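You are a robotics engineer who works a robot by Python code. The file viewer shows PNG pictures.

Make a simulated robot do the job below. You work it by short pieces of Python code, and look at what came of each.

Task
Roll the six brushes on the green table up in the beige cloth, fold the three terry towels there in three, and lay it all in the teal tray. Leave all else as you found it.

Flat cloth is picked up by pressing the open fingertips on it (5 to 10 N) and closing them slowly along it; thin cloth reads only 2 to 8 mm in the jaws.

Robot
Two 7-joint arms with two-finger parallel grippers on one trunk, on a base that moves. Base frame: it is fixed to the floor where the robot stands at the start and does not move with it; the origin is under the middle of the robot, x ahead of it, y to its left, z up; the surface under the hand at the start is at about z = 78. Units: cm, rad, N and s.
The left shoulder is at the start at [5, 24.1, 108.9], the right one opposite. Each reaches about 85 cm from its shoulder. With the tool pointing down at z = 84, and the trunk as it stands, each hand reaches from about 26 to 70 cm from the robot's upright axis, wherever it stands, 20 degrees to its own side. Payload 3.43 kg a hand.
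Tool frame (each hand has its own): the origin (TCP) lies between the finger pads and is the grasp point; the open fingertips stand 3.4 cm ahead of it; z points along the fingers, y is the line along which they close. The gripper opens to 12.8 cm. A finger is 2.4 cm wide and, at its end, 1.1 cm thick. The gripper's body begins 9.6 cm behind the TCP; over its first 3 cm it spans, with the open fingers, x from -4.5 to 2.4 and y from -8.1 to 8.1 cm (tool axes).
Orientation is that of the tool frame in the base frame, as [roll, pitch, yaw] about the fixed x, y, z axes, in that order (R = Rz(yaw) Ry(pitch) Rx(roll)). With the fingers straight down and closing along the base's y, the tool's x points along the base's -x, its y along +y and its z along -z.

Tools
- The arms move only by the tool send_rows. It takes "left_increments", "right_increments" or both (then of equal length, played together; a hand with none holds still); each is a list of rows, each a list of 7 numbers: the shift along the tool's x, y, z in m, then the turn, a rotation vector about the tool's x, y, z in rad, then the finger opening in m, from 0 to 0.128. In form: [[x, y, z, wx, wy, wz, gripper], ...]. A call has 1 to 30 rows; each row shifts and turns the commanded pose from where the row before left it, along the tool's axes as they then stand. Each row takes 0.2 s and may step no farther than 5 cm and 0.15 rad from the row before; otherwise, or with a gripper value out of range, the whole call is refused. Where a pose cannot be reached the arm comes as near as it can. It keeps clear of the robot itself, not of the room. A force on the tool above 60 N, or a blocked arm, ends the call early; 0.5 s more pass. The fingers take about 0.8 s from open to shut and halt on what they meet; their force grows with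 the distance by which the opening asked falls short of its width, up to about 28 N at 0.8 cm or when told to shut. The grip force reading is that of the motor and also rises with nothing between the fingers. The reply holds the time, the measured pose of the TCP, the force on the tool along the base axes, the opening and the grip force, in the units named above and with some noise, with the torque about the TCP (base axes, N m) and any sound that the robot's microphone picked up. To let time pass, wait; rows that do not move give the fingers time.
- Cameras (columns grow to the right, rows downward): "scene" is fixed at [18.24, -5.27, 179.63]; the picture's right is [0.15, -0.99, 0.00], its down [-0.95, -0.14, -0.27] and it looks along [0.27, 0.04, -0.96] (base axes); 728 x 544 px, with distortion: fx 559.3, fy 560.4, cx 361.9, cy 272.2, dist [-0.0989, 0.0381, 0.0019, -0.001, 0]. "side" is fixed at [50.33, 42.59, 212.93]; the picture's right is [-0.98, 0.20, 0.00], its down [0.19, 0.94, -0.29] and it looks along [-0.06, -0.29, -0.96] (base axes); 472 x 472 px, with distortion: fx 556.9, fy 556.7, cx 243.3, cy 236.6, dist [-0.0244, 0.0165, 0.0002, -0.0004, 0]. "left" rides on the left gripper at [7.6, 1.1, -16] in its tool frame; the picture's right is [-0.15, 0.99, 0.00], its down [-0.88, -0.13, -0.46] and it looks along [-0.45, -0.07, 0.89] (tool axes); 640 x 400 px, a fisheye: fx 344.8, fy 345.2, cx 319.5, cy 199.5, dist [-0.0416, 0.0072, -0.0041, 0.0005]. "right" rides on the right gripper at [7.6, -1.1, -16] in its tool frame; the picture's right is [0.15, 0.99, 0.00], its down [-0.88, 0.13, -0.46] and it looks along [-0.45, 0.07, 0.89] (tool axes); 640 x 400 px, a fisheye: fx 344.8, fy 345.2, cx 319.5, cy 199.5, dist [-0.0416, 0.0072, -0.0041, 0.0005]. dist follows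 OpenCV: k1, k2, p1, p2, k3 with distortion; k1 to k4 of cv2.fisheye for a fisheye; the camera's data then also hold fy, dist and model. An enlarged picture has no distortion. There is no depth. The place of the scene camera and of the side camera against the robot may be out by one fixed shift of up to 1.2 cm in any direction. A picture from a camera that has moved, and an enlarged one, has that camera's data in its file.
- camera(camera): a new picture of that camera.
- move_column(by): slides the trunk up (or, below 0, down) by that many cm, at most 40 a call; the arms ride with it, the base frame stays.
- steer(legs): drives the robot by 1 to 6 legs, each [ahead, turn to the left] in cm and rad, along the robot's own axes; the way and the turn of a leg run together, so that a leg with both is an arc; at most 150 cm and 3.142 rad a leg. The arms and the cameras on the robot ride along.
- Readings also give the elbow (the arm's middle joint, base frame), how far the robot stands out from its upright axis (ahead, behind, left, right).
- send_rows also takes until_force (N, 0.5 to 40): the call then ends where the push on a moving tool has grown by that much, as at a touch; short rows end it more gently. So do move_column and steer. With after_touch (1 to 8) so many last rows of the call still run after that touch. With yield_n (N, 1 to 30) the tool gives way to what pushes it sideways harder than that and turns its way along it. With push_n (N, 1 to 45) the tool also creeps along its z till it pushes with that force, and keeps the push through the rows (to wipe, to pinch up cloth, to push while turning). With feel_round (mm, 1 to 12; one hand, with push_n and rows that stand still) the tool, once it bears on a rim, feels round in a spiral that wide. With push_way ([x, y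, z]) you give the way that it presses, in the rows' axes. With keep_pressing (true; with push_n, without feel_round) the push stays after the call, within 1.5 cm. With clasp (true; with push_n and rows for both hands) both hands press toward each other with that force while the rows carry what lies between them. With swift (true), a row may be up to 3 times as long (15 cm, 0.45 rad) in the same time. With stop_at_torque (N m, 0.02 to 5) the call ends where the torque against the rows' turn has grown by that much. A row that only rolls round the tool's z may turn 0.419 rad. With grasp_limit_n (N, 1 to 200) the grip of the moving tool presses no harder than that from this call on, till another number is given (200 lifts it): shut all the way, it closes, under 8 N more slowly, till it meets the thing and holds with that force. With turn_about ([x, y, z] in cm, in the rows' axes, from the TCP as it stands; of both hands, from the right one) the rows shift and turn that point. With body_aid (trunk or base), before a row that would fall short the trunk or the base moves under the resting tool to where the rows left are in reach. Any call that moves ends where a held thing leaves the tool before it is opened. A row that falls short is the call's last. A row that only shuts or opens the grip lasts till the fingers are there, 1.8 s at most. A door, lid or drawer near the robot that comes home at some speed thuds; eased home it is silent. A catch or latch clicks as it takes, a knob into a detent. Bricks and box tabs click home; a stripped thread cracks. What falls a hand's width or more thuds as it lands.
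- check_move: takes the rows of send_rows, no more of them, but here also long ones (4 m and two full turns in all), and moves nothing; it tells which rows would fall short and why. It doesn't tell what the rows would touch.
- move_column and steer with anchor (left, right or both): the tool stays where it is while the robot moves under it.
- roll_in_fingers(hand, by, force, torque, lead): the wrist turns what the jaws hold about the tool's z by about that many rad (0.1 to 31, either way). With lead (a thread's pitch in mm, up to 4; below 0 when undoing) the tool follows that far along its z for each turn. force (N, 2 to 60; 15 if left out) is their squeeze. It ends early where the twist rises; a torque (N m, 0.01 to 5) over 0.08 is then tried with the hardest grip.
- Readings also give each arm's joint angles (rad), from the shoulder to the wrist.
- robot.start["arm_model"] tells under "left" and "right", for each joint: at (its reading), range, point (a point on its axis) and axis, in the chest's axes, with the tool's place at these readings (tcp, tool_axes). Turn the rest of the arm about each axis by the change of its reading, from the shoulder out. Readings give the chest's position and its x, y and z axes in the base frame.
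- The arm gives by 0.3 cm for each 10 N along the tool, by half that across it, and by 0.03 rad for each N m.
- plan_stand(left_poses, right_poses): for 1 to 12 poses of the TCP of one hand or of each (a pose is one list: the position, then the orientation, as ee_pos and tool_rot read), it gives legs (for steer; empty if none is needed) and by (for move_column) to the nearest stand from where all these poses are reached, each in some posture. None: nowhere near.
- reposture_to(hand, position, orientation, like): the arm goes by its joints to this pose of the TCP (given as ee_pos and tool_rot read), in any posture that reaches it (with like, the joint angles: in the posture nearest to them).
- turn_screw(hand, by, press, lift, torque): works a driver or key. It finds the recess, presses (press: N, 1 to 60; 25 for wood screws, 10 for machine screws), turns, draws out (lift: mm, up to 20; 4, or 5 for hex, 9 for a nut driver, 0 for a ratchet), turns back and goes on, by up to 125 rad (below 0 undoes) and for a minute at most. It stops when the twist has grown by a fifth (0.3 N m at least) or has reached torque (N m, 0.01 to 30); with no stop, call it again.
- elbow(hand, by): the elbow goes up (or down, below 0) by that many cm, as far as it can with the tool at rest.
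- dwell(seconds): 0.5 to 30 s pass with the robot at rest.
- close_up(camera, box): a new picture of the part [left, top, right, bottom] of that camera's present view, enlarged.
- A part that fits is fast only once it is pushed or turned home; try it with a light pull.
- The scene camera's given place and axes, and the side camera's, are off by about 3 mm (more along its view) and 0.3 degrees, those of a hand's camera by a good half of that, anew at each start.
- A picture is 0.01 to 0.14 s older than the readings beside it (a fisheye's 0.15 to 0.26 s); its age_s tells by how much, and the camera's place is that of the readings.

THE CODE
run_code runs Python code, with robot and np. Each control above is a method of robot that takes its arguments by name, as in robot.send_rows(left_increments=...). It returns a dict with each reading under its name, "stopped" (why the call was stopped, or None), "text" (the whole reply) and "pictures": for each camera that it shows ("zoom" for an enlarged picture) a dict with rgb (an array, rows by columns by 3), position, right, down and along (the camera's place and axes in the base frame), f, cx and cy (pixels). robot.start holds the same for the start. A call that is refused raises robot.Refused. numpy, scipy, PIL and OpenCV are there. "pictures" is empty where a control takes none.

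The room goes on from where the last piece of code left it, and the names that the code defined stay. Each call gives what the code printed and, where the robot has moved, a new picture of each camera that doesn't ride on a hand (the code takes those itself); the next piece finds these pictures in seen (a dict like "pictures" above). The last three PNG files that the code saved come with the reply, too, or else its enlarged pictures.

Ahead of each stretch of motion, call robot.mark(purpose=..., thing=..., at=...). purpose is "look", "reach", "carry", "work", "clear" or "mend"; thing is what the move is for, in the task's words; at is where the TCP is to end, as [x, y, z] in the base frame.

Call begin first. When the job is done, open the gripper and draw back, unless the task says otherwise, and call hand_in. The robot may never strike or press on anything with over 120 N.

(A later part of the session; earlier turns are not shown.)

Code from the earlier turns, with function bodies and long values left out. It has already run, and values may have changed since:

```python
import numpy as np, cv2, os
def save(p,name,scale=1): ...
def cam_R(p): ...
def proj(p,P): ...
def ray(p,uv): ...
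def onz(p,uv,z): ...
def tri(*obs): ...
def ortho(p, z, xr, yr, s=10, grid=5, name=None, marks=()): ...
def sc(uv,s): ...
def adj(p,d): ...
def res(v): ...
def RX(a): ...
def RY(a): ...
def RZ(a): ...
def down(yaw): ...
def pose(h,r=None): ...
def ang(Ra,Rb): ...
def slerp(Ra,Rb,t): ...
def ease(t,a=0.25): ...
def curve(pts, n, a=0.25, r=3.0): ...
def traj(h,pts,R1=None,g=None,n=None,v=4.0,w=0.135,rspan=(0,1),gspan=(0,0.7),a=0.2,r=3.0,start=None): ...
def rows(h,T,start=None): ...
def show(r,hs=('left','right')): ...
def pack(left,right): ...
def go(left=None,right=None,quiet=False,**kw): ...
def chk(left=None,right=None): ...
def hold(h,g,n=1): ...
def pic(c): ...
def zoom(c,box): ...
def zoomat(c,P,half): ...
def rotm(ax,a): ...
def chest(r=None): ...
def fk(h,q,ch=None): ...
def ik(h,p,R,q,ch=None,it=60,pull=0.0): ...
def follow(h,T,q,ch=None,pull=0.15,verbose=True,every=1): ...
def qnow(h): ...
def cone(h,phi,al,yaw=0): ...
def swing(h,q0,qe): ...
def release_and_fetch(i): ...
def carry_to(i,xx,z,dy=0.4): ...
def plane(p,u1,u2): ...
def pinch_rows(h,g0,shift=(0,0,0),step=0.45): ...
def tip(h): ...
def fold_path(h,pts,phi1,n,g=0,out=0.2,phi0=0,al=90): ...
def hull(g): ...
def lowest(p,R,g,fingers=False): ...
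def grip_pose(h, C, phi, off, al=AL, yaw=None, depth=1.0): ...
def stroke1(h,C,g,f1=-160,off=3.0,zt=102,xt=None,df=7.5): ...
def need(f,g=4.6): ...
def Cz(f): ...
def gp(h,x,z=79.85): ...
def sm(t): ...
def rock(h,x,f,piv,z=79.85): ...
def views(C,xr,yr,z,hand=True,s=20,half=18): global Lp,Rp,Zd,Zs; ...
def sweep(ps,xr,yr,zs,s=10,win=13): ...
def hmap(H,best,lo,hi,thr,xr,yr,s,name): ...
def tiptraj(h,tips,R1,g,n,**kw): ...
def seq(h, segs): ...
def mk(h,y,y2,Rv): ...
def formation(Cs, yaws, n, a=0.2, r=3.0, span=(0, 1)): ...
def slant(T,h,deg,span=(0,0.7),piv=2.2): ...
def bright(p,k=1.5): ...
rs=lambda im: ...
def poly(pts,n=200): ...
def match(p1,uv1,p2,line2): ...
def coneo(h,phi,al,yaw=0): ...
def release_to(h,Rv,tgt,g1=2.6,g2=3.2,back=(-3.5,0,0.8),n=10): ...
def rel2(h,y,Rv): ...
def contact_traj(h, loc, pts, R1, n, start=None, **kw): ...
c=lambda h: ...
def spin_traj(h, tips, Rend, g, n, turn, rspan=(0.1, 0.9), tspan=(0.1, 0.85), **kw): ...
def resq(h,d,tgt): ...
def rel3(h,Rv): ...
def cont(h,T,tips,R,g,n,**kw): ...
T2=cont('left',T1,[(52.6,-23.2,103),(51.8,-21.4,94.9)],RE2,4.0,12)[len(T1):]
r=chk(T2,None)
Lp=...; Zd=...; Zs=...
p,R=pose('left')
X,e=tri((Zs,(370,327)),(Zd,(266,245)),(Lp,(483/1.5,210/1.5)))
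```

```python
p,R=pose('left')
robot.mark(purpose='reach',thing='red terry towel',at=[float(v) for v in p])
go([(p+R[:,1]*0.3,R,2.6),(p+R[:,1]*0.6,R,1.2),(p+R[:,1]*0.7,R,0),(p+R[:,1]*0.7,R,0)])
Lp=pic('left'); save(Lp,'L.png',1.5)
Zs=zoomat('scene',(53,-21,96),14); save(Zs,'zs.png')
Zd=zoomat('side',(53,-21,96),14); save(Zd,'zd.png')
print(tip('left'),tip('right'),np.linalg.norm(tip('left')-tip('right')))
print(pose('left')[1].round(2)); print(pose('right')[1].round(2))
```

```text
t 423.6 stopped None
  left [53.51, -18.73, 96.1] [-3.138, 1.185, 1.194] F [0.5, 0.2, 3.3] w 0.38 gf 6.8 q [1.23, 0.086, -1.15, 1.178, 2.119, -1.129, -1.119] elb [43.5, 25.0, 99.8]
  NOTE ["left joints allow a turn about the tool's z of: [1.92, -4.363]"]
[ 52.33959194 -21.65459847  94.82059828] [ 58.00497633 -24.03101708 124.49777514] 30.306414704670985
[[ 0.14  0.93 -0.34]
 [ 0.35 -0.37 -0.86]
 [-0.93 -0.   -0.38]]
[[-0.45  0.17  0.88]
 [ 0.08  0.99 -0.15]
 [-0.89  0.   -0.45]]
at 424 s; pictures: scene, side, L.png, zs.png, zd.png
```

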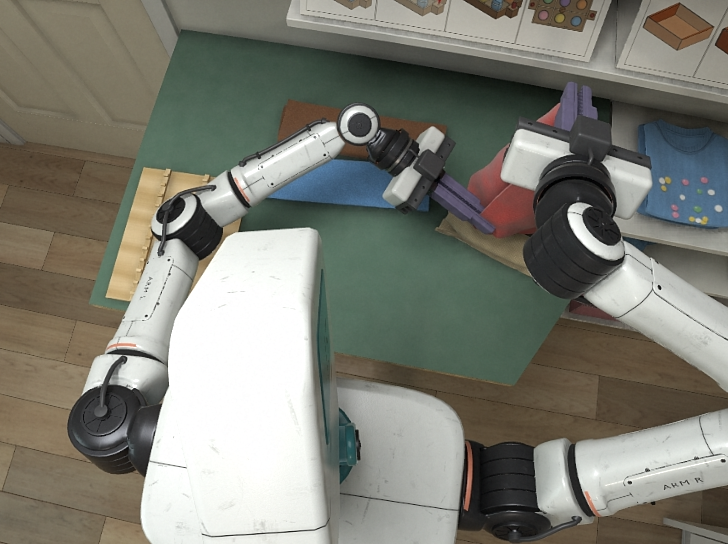

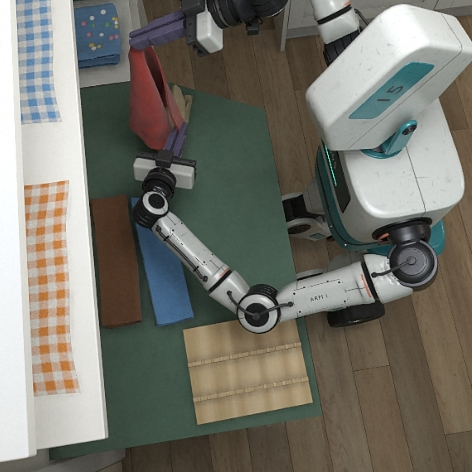

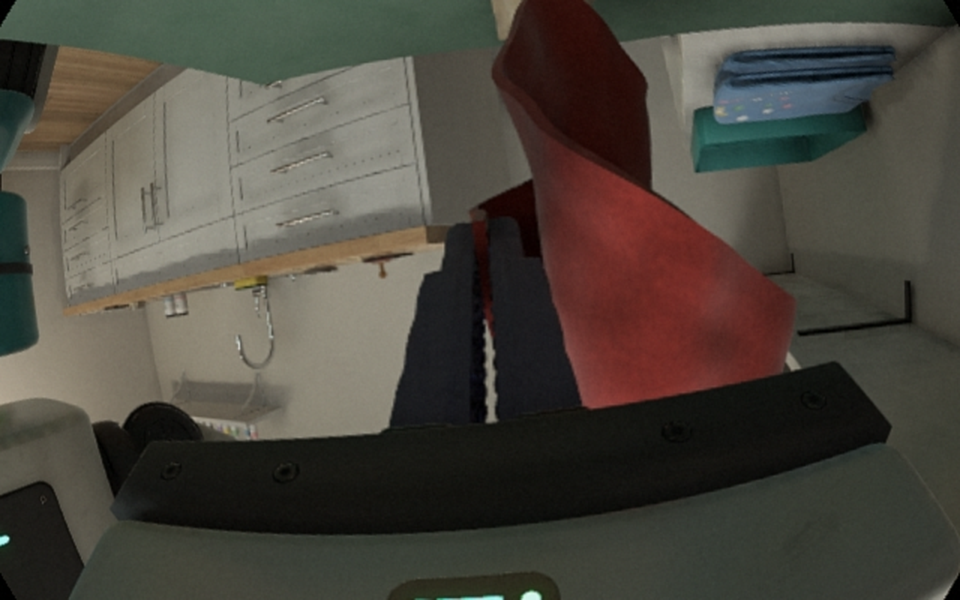

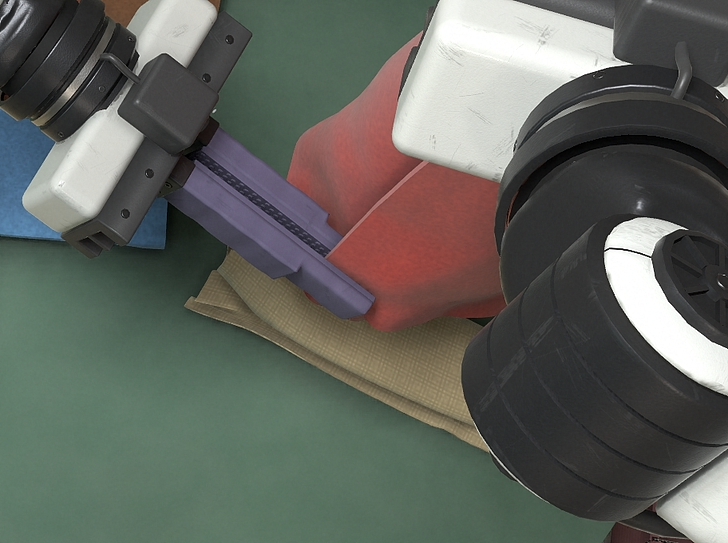

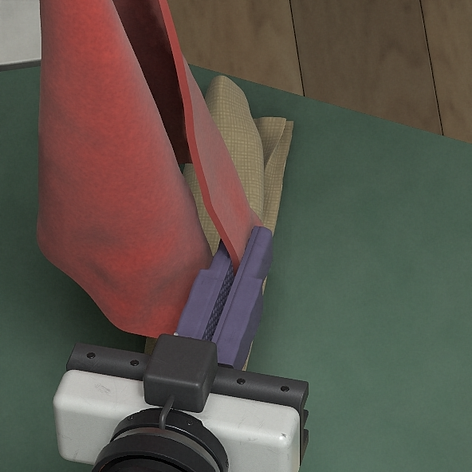

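```python
def spread_traj(tl,tr,Rl1,Rr1,n=24,lift=3.0,dspan=(0,0.85),rspanl=(0,0.9),rspanr=(0,0.9),slack=0.8):
    a0,b0=tip('left'),tip('right'); Rl0,Rr0=pose('left')[1],pose('right')[1]
    tl,tr=np.array(tl,float),np.array(tr,float)
    c0,c1=(a0+b0)/2,(tl+tr)/2; L0,L1=np.linalg.norm(b0-a0),np.linalg.norm(tr-tl); d0,d1=(b0-a0)/L0,(tr-tl)/L1
    om=np.arccos(d0@d1); TL=[];TR=[]
    for k in range(1,n+1):
        s=k/n; u=float(ease(np.array([s]),0.2)[0]) if True else s
        f=lambda sp: float(np.clip((u-sp[0])/(sp[1]-sp[0]),0,1))
        t=f(dspan); d=(np.sin((1-t)*om)*d0+np.sin(t*om)*d1)/np.sin(om)
        c=c0+(c1-c0)*u+np.array([0,0,lift*np.sin(np.pi*u)]); L=L0+(L1-L0)*min(1,u*3)-slack*np.sin(np.pi*u)
        Rl=slerp(Rl0,Rl1,f(rspanl)); Rr=slerp(Rr0,Rr1,f(rspanr))
        TL.append((c-d*L/2-3.4*Rl[:,2],Rl,0)); TR.append((c+d*L/2-3.4*Rr[:,2],Rr,0))
    return TL,TR
```

```text
at 424 s; pictures: none, as the robot has not moved
```

```python
TL,TR=spread_traj((36,18.9,108),(36,-10.5,108),coneo('left',0,70),cone('right',0,70),n=22,lift=2.5)
r=chk(TL,TR)
follow('left',TL,qnow('left'),every=4); follow('right',TR,qnow('right'),every=4)
def maxstep(h,T):
    p,R=pose(h); m=0;a=0
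    for q,Q,g in T: m=max(m,np.linalg.norm(q-p)); a=max(a,ang(R,Q)); p,R=q,Q
    return round(m,2),round(a,3)
print(maxstep('left',TL),maxstep('right',TR))
```

```text
every row is in reach
0 [ 53.4 -18.4  96.2] [ 1.17  0.07 -1.05  1.2   2.01 -1.18 -1.07] err 0.00 0.000 margin 0.47 elb [43. 25. 98.] wr [ 61.   2. 105.]
4 [ 50.5 -10.6  98.8] [ 1.15  0.29 -0.95  1.58  1.87 -1.28 -0.75] err 0.00 0.000 margin 0.69 elb [42. 31. 98.] wr [ 57.   9. 111.]
8 [ 4.640e+01 -1.000e-01  1.034e+02] [ 1.33  0.6  -0.93  1.89  1.97 -1.4  -0.47] err 0.00 0.000 margin 0.61 elb [ 40.  40. 104.] wr [ 51.  17. 119.]
12 [ 42.7   8.8 108.1] [ 1.62  0.84 -0.98  2.02  2.16 -1.54 -0.33] err 0.00 0.000 margin 0.46 elb [ 36.  46. 111.] wr [ 45.  22. 127.]
16 [ 39.1  15.7 112.4] [ 1.98  0.97 -1.14  2.03  2.33 -1.72 -0.26] err 0.00 0.000 margin 0.28 elb [ 31.  49. 118.] wr [ 40.  25. 134.]
20 [ 36.1  19.9 111.3] [ 2.09  1.13 -1.21  2.13  2.39 -1.76 -0.29] err 0.00 0.000 margin 0.24 elb [ 27.  51. 117.] wr [ 36.  28. 133.]
21 [ 36.   20.1 111.2] [ 2.09  1.14 -1.21  2.14  2.4  -1.76 -0.29] err 0.00 0.000 margin 0.24 elb [ 26.  52. 117.] wr [ 36.  28. 133.]
0 [ 54.9 -23.5 126.1] [ 2.51  0.89 -1.57  2.07 -1.77  1.66 -1.86] err 0.00 0.000 margin 0.35 elb [ 27. -47. 126.] wr [ 34. -20. 137.]
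4 [ 52.2 -23.  126.3] [ 2.57  0.78 -1.57  1.91 -1.54  1.81 -1.65] err 0.00 0.000 margin 0.19 elb [ 27. -45. 129.] wr [ 35. -18. 141.]
8 [ 48.  -21.7 124.5] [ 2.63  0.71 -1.64  1.75 -1.2   1.9  -1.3 ] err 0.00 0.000 margin 0.11 elb [ 26. -43. 131.] wr [ 36. -18. 145.]
12 [ 43.7 -19.4 120. ] [ 2.55  0.77 -1.61  1.79 -0.93  1.88 -0.86] err 0.00 0.000 margin 0.12 elb [ 27. -44. 129.] wr [ 38. -20. 143.]
16 [ 39.  -15.5 113. ] [ 2.31  0.92 -1.47  2.02 -0.78  1.68 -0.37] err 0.00 0.000 margin 0.33 elb [ 29. -48. 123.] wr [ 38. -22. 136.]
20 [ 36.1 -11.8 111.3] [ 2.2   0.9  -1.35  2.13 -0.76  1.57 -0.14] err 0.00 0.000 margin 0.38 elb [ 30. -47. 122.] wr [ 36. -20. 133.]
21 [ 36.  -11.7 111.2] [ 2.2   0.89 -1.34  2.14 -0.76  1.57 -0.13] err 0.00 0.000 margin 0.38 elb [ 31. -47. 122.] wr [ 36. -20. 133.]
(np.float64(3.15), np.float64(0.058)) (np.float64(2.54), np.float64(0.121))
at 424 s; pictures: scene, side
```

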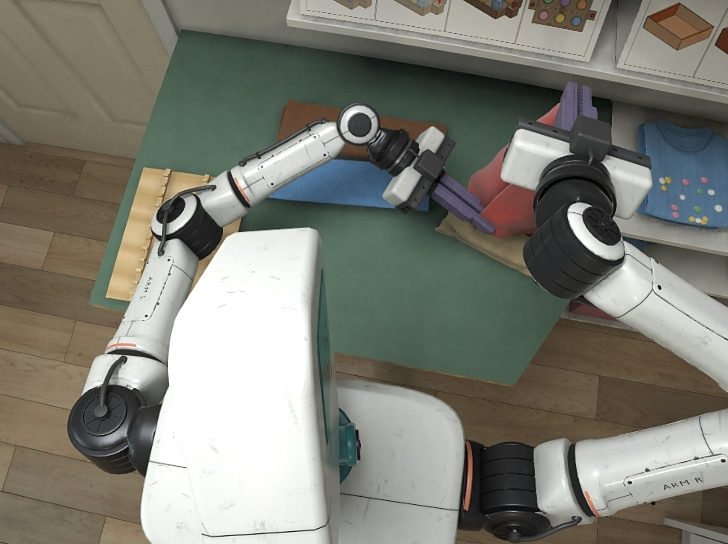

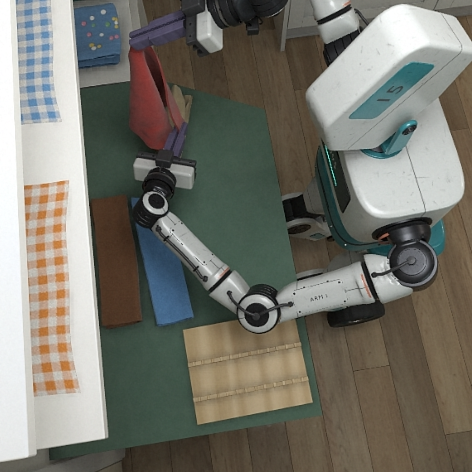

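```python
robot.mark(purpose='carry',thing='red terry towel',at=[float(v) for v in TL[-1][0]])
go(TL,TR)
Lp=pic('left'); Rp=pic('right'); save(np.hstack([Lp['rgb'],Rp['rgb']]),'LR.png')
Zd=zoomat('side',(36,4,95),26); save(Zd,'zd.png')
Zs=zoomat('scene',(36,4,95),26); save(Zs,'zs.png')
```

```text
t 428.8 stopped None
  left [36.1, 20.11, 111.14] [-3.14, 0.349, 1.571] F [1.0, 0.1, -0.4] w 0.38 gf 6.9 q [1.916, 1.107, -1.012, 2.136, 2.365, -1.824, -0.234] elb [28.1, 51.1, 115.5]
  right [36.01, -11.69, 111.07] [3.138, -0.346, 1.574] F [0.6, 2.2, 0.2] w 0.45 gf 4.1 q [2.601, 0.894, -1.801, 2.14, -0.616, 1.401, -0.333] elb [25.1, -47.1, 127.0]
  NOTE ["left joints allow a turn about the tool's z of: [2.967, -3.491]", "right joints allow a turn about the tool's z of: [3.491, -3.142]"]
at 430 s; pictures: scene, side, LR.png, zd.png, zs.png
```

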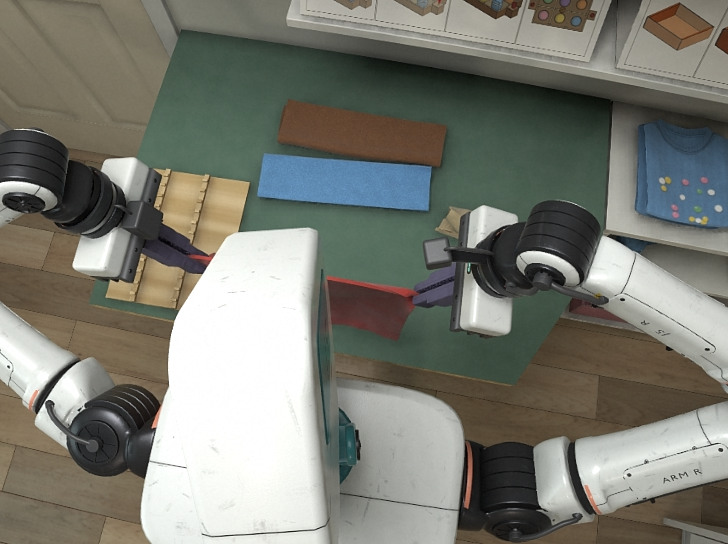

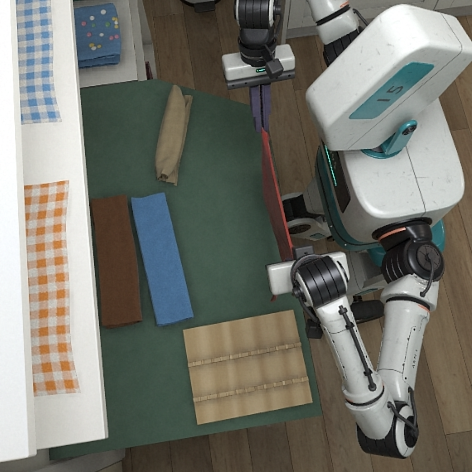

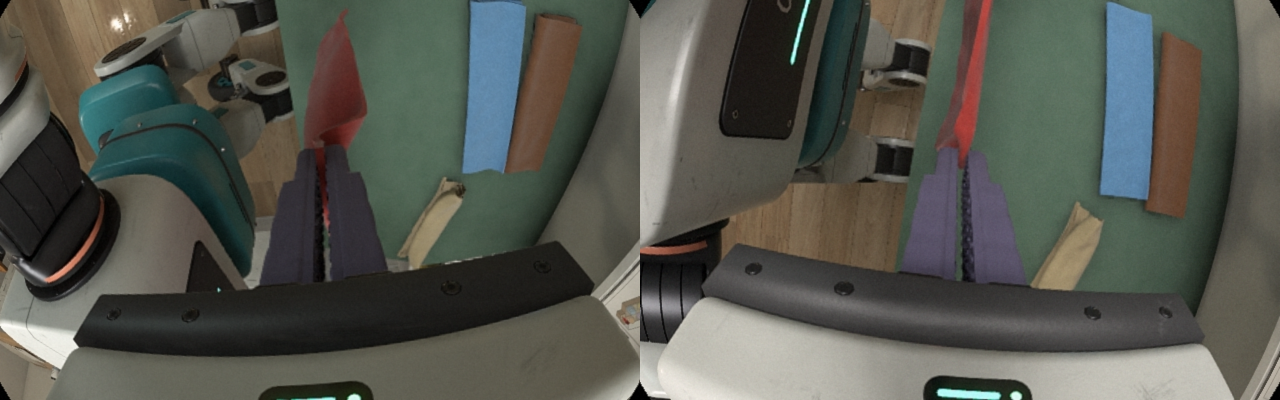

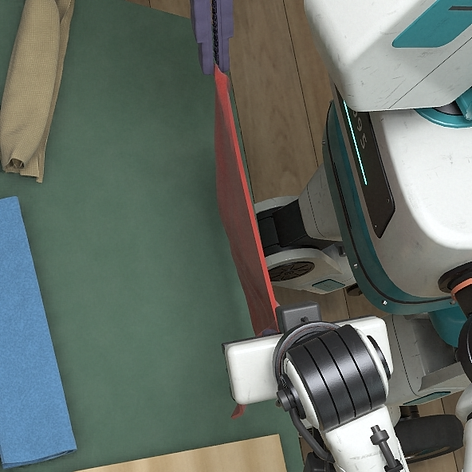

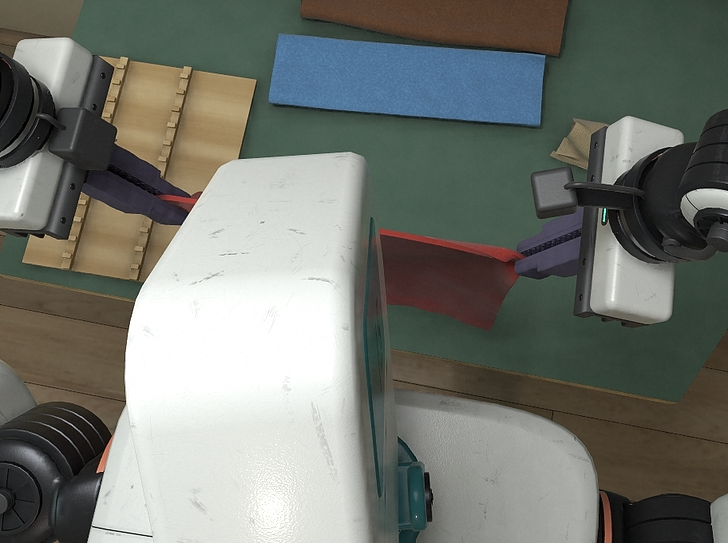

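```python
print('left bottom',tri((Zd,(234,417)),(Lp,(345,10))))
for z in (80,81,82,83,84): print(z,onz(Zs,(490,329),z), onz(Zd,(234,417),z))
save(Lp,'L.png',2); save(Rp,'R.png',2)
Zd2=zoomat('side',(36,-8,92),12); save(Zd2,'zd.png',1.5)
```

```text
left bottom (array([40.11, 22.65, 88.69]), array([0.21, 0.21]))
80 [34.60476649 -9.20564502 80.        ] [39.27536847 21.01709339 80.        ]
81 [34.44020592 -9.16692627 81.        ] [39.35815292 21.18452068 81.        ]
82 [34.27564535 -9.12820753 82.        ] [39.44093736 21.35194797 82.        ]
83 [34.11108478 -9.08948879 83.        ] [39.5237218  21.51937526 83.        ]
84 [33.94652421 -9.05077004 84.        ] [39.60650624 21.68680255 84.        ]
at 430 s; pictures: L.png, R.png, zd.png
```

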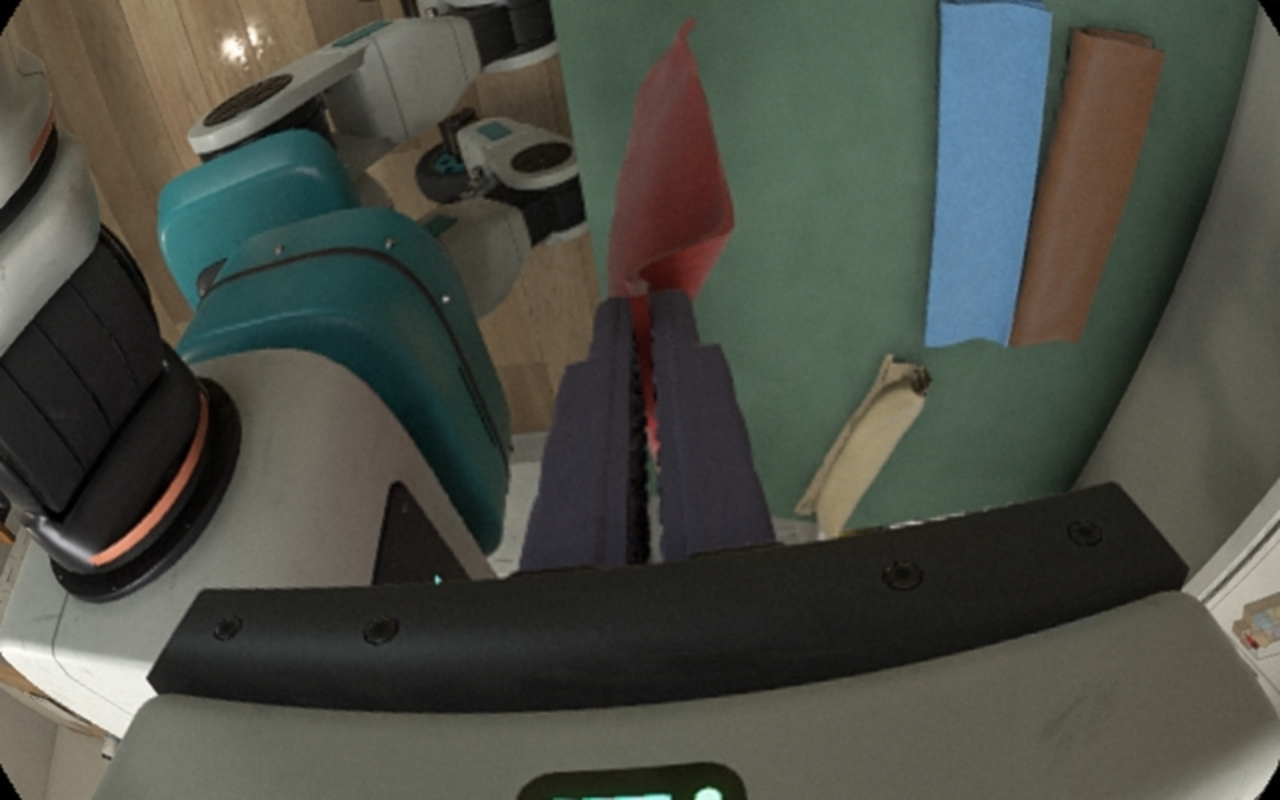

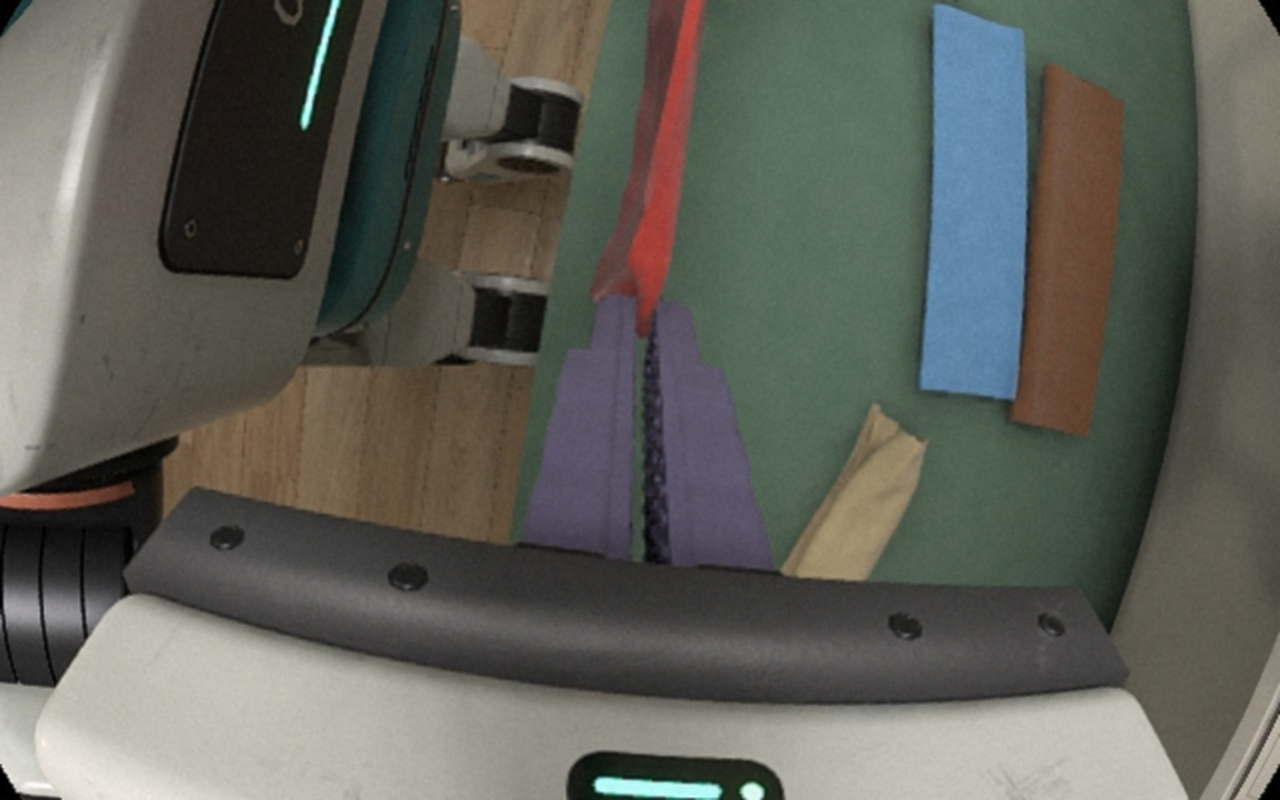

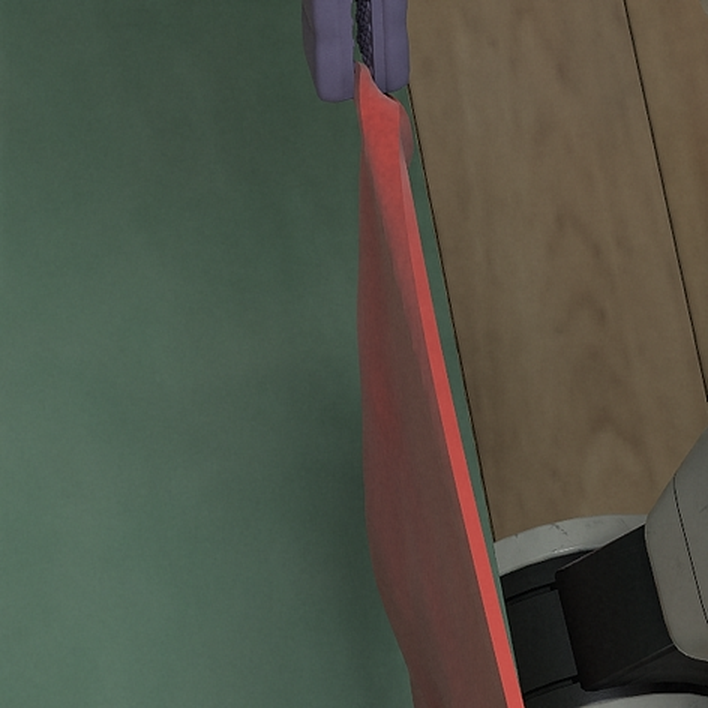

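```python
TL=seq('left',[dict(tips=[(35.8,18.9,103.7),(41,18.9,102.4),(45.5,18.9,100.0)],R=coneo('left',0,75),n=12,r=2)])
TR=seq('right',[dict(tips=[(36.8,-10.5,104.8),(42,-10.5,103.6),(46,-10.5,101.2)],R=cone('right',0,70),n=12,r=2)])
r=chk(TL,TR)
if r['text'].startswith('every'):
    robot.mark(purpose='carry',thing='red terry towel',at=[float(v) for v in TL[-1][0]])
    go(TL,TR)
    views((42,5,80),(30,56),(-16,28),78.3,s=16,half=26)
    save(Zd,'zd.png',1.5)
    save(np.hstack([Lp['rgb'],Rp['rgb']]),'LR.png')
```

```text
every row is in reach
t 432.6 stopped None
  left [45.57, 19.77, 103.37] [-3.138, 0.269, 1.569] F [0.0, 1.8, 0.8] w 0.38 gf 6.9 q [1.735, 1.004, -1.18, 2.016, 2.028, -1.761, -0.431] elb [31.8, 49.3, 113.0]
  right [46.01, -11.69, 104.39] [3.138, -0.346, 1.574] F [-2.2, 2.3, -0.1] w 0.45 gf 4.0 q [2.356, 0.815, -1.922, 1.988, -0.836, 1.288, -0.511] elb [30.4, -45.4, 124.8]
  NOTE ["left joints allow a turn about the tool's z of: [2.618, -3.491]", "right joints allow a turn about the tool's z of: [3.84, -2.618]"]
at 434 s; pictures: scene, side, o1.png, zd.png, LR.png
```

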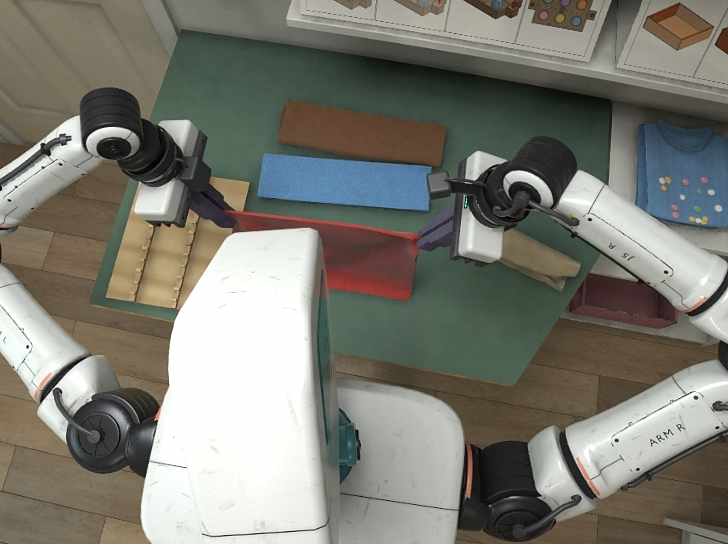

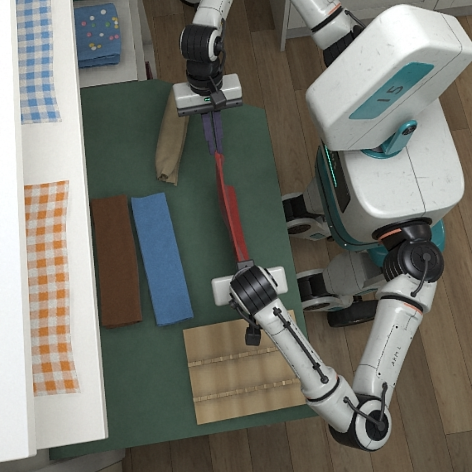

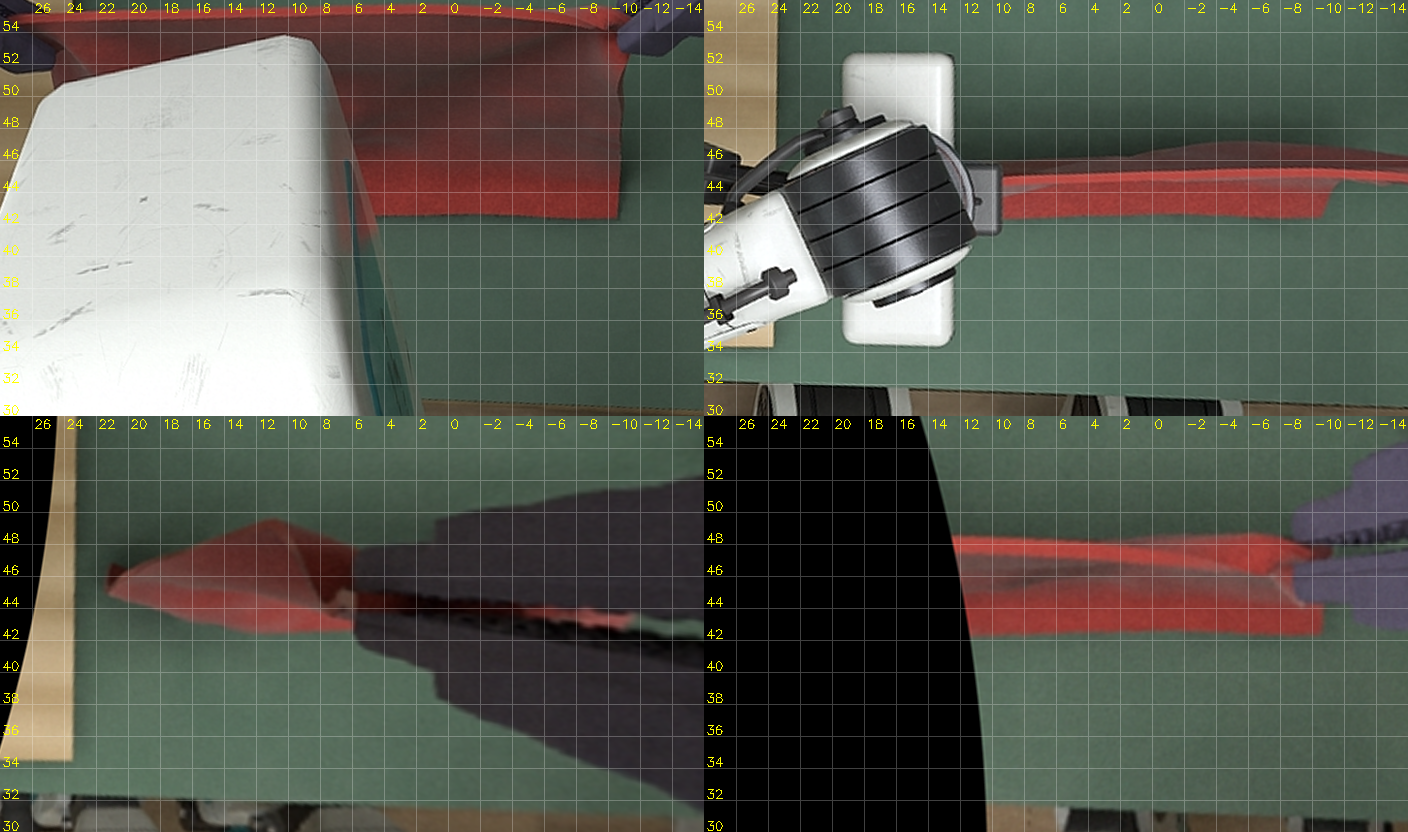

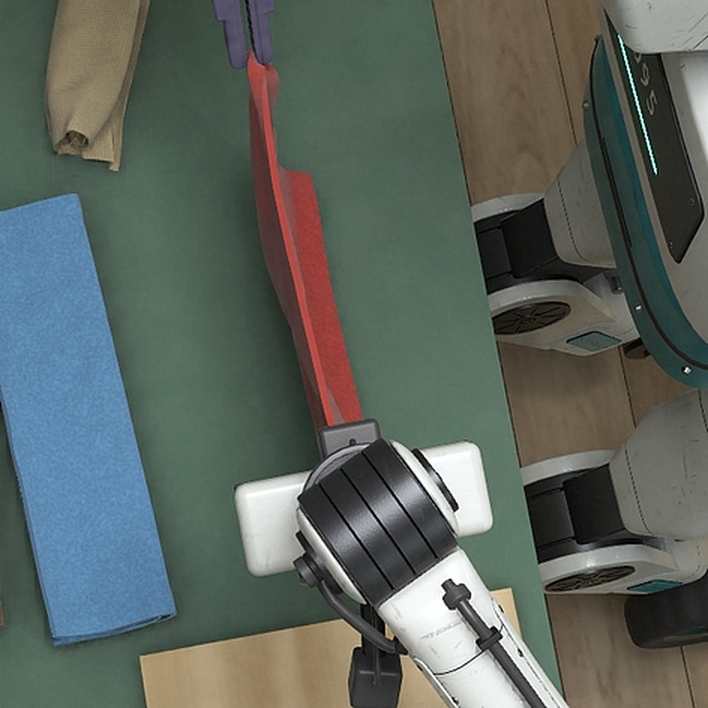

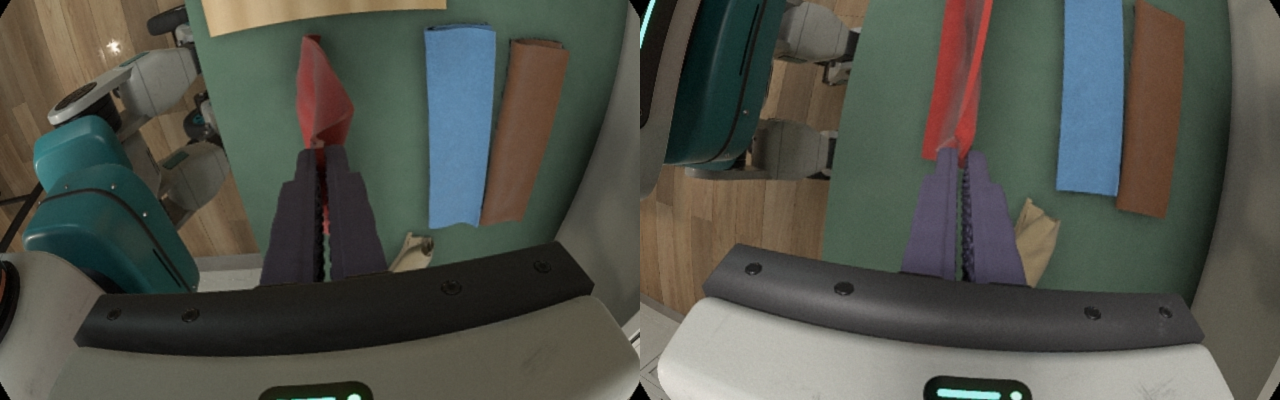

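```python
Z=zoom('left',[250,10,390,160]); save(bright(Z,1.5),'z1.png')
```

```text
at 434 s; pictures: z1.png
```

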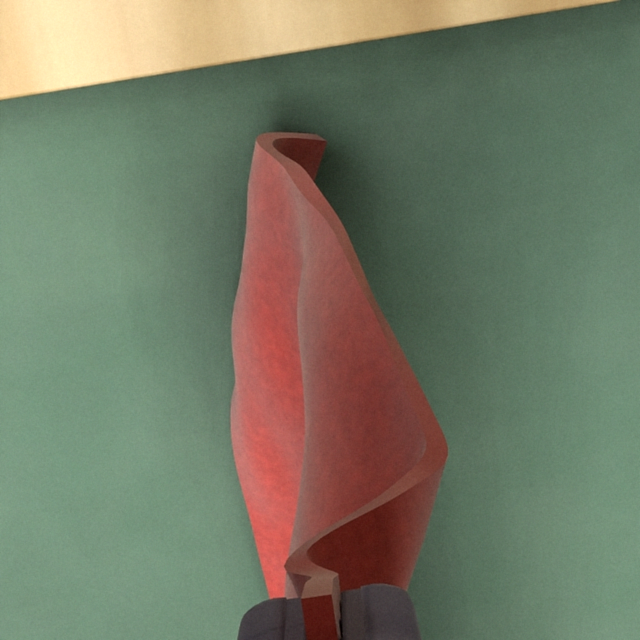

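```python
TL=seq('left',[dict(tips=[(44.5,18.7,104.5),(37,18.2,105.6)],R=coneo('left',0,100),n=10,r=3)])
TR=seq('right',[dict(tips=[(45,-10.7,106),(37,-11.2,107.2)],R=cone('right',0,72),n=10,r=3)])
r=chk(TL,TR); follow('left',TL,qnow('left'),every=3)
if r['text'].startswith('every'):
    robot.mark(purpose='mend',thing='red terry towel',at=[float(v) for v in TL[-1][0]])
    go(TL,TR)
    Zd=zoomat('side',(36,4,95),26); save(Zd,'zd.png',1.5)
    Zs=zoomat('scene',(36,4,95),26); save(Zs,'zs.png')
    Lp=pic('left'); Rp=pic('right');save(np.hstack([rs(Lp['rgb']) if False else Lp['rgb'],Rp['rgb']]),'LR.png',1.3)
```

```text
every row is in reach
0 [ 45.5  19.7 103.7] [ 1.86  1.01 -1.31  2.01  2.06 -1.72 -0.45] err 0.00 0.000 margin 0.29 elb [ 31.  49. 115.] wr [ 46.  26. 127.]
3 [ 44.   19.  107.4] [ 2.15  0.89 -1.52  1.97  2.17 -1.78 -0.39] err 0.00 0.000 margin 0.23 elb [ 31.  47. 121.] wr [ 44.  21. 131.]
6 [ 39.9  18.2 108.6] [ 2.31  0.78 -1.59  2.04  2.26 -1.83 -0.25] err 0.00 0.000 margin 0.18 elb [ 31.  45. 125.] wr [ 40.  17. 132.]
9 [ 37.   17.6 108.9] [ 2.38  0.7  -1.6   2.09  2.33 -1.86 -0.15] err 0.00 0.000 margin 0.15 elb [ 31.  43. 127.] wr [ 37.  14. 132.]
t 436.0 stopped None
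  left [36.86, 17.61, 108.84] [3.136, -0.176, 1.574] F [1.0, 0.6, -0.1] w 0.38 gf 6.9 q [2.335, 0.703, -1.55, 2.098, 2.314, -1.881, -0.117] elb [31.9, 42.6, 126.7]
  right [37.06, -12.22, 110.48] [-3.135, -0.318, 1.567] F [0.7, 2.4, -0.6] w 0.45 gf 4.4 q [2.58, 0.88, -1.822, 2.117, -0.641, 1.421, -0.351] elb [25.7, -46.7, 127.1]
  NOTE ["left joints allow a turn about the tool's z of: [2.967, -3.491]", "right joints allow a turn about the tool's z of: [3.491, -3.142]"]
at 438 s; pictures: scene, side, zd.png, zs.png, LR.png
```

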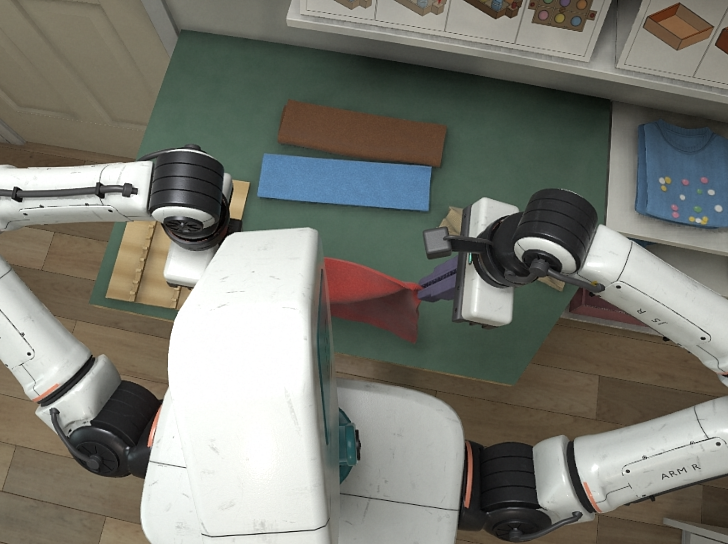

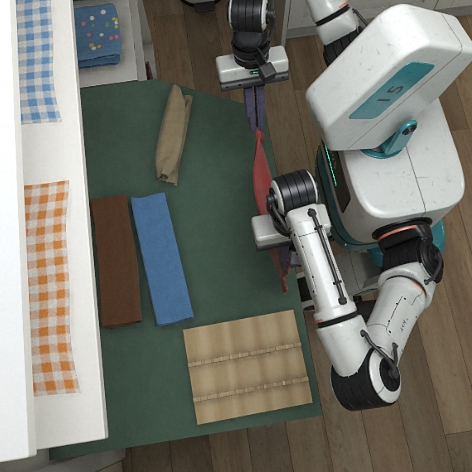

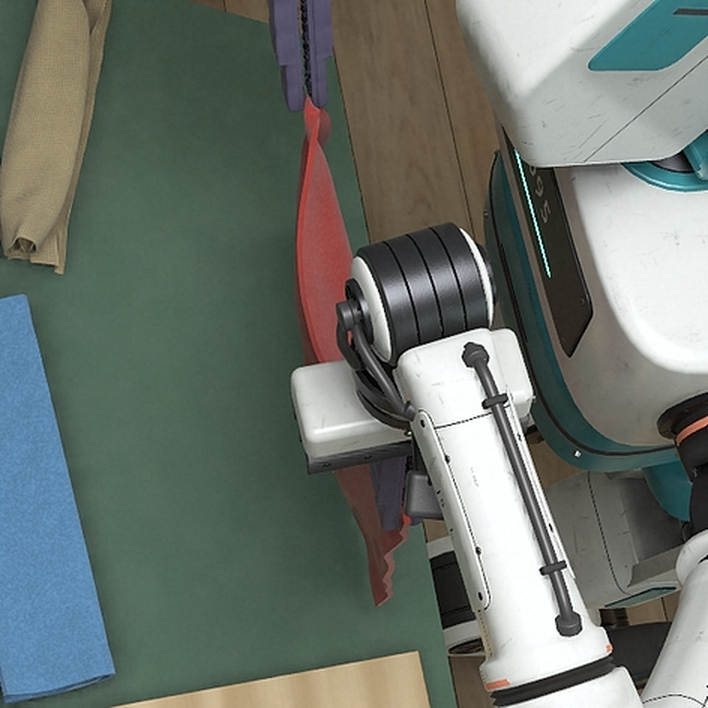

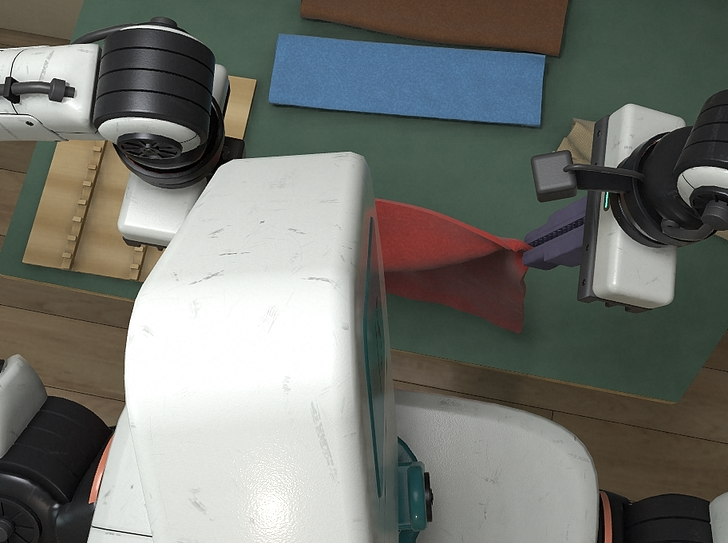

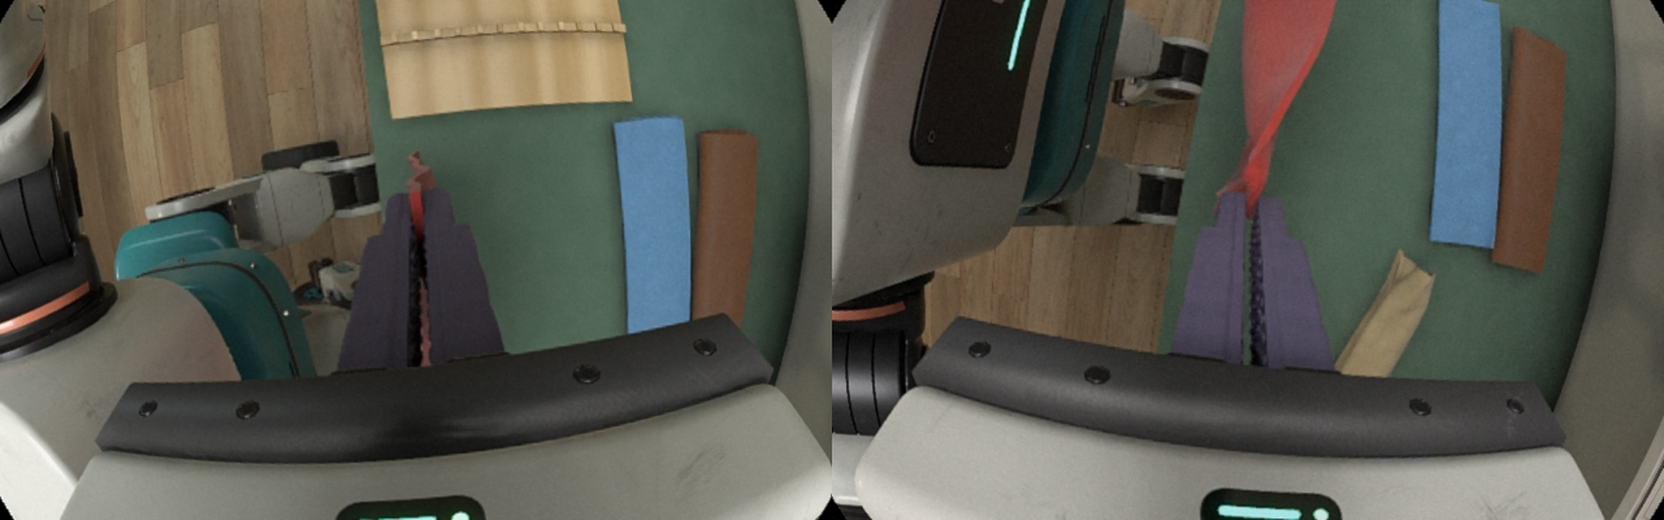

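```python
print('left bottom',tri((Zd,(377/1.5,605/1.5)),(Lp,(416/1.3,153/1.3))))
for z in (80,81,82,83): print(z,onz(Zs,(521,334),z), onz(Zd,(377/1.5,605/1.5),z), onz(Zs,(395,297),z))
print('right bottom',tri((Zs,(521,334)),(Rp,(1217/1.3-640,193/1.3))))
Z=zoom('left',[270,90,380,200]); save(bright(Z,1.5),'z1.png')
Z2=zoom('right',[260,80,380,200]); save(bright(Z2,1.5),'z2.png')
```

```text
left bottom (array([36.7 , 19.56, 78.47]), array([0.06, 0.06]))
80 [ 34.55317584 -12.72379544  80.        ] [36.91312885 19.81266746 80.        ] [36.65384098  1.94783545 80.        ]
81 [ 34.3891368  -12.64951124  81.        ] [37.01373103 19.98917942 81.        ] [36.46856604  1.87380217 81.        ]
82 [ 34.22509777 -12.57522705  82.        ] [37.11433322 20.16569137 82.        ] [36.28329111  1.79976888 82.        ]
83 [ 34.06105874 -12.50094285  83.        ] [37.2149354  20.34220333 83.        ] [36.09801617  1.72573559 83.        ]
right bottom (array([ 34.54, -11.54,  81.95]), array([1.09, 1.09]))
at 440 s; pictures: z1.png, z2.png
```

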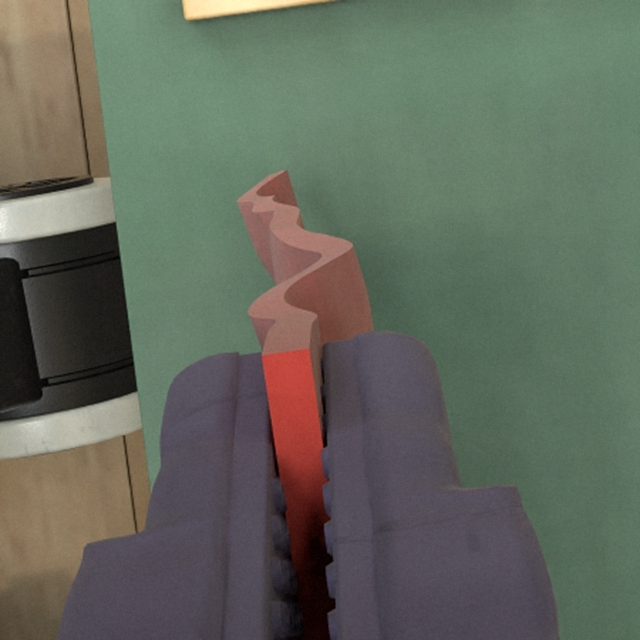

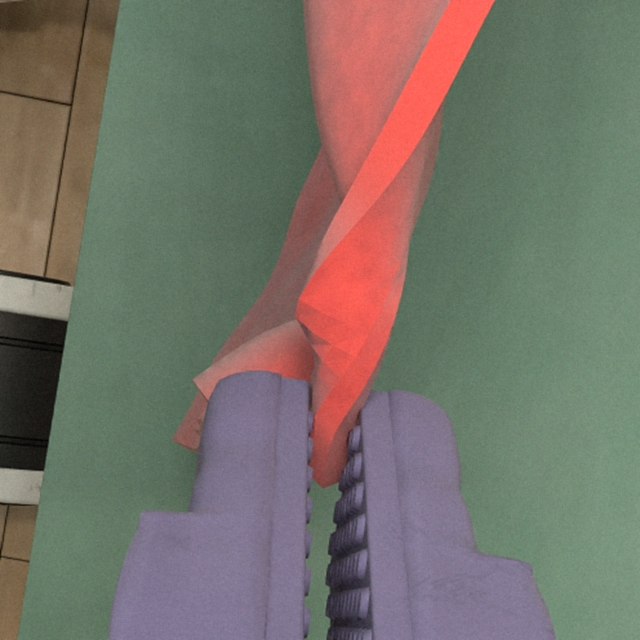

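```python
TL=seq('left',[dict(tips=[(36.3,18.7,102.9),(40.3,18.7,101.4),(44,18.7,97.4)],R=coneo('left',0,96),n=11,r=1.5)])
TR=seq('right',[dict(tips=[(37.0,-11.5,104.2),(40.8,-11.5,102.7),(44.5,-11.5,98.7)],R=cone('right',0,72),n=11,r=1.5)])
r=chk(TL,TR)
if r['text'].startswith('every'):
    robot.mark(purpose='carry',thing='red terry towel',at=[float(v) for v in TL[-1][0]])
    go(TL,TR)
    views((42,5,80),(30,56),(-16,28),78.3,s=16,half=26)
    save(Zd,'zd.png',1.5)
    Z=zoom('left',[250,60,390,200]); save(bright(Z,1.5),'z1.png')
```

```text
every row is in reach
t 442.5 stopped None
  left [44.01, 18.27, 100.82] [3.142, -0.113, 1.573] F [1.7, 2.5, 0.5] w 0.38 gf 6.1 q [2.121, 0.757, -1.672, 2.068, 2.023, -1.738, -0.269] elb [34.4, 44.0, 121.6]
  right [44.48, -12.61, 101.97] [3.133, -0.311, 1.576] F [0.2, 3.5, -0.2] w 0.45 gf 4.0 q [2.365, 0.848, -1.962, 2.086, -0.888, 1.257, -0.473] elb [29.8, -46.2, 124.4]
  NOTE ["left joints allow a turn about the tool's z of: [2.793, -3.665]", "right joints allow a turn about the tool's z of: [3.84, -2.618]"]
at 443 s; pictures: scene, side, o1.png, zd.png, z1.png
```

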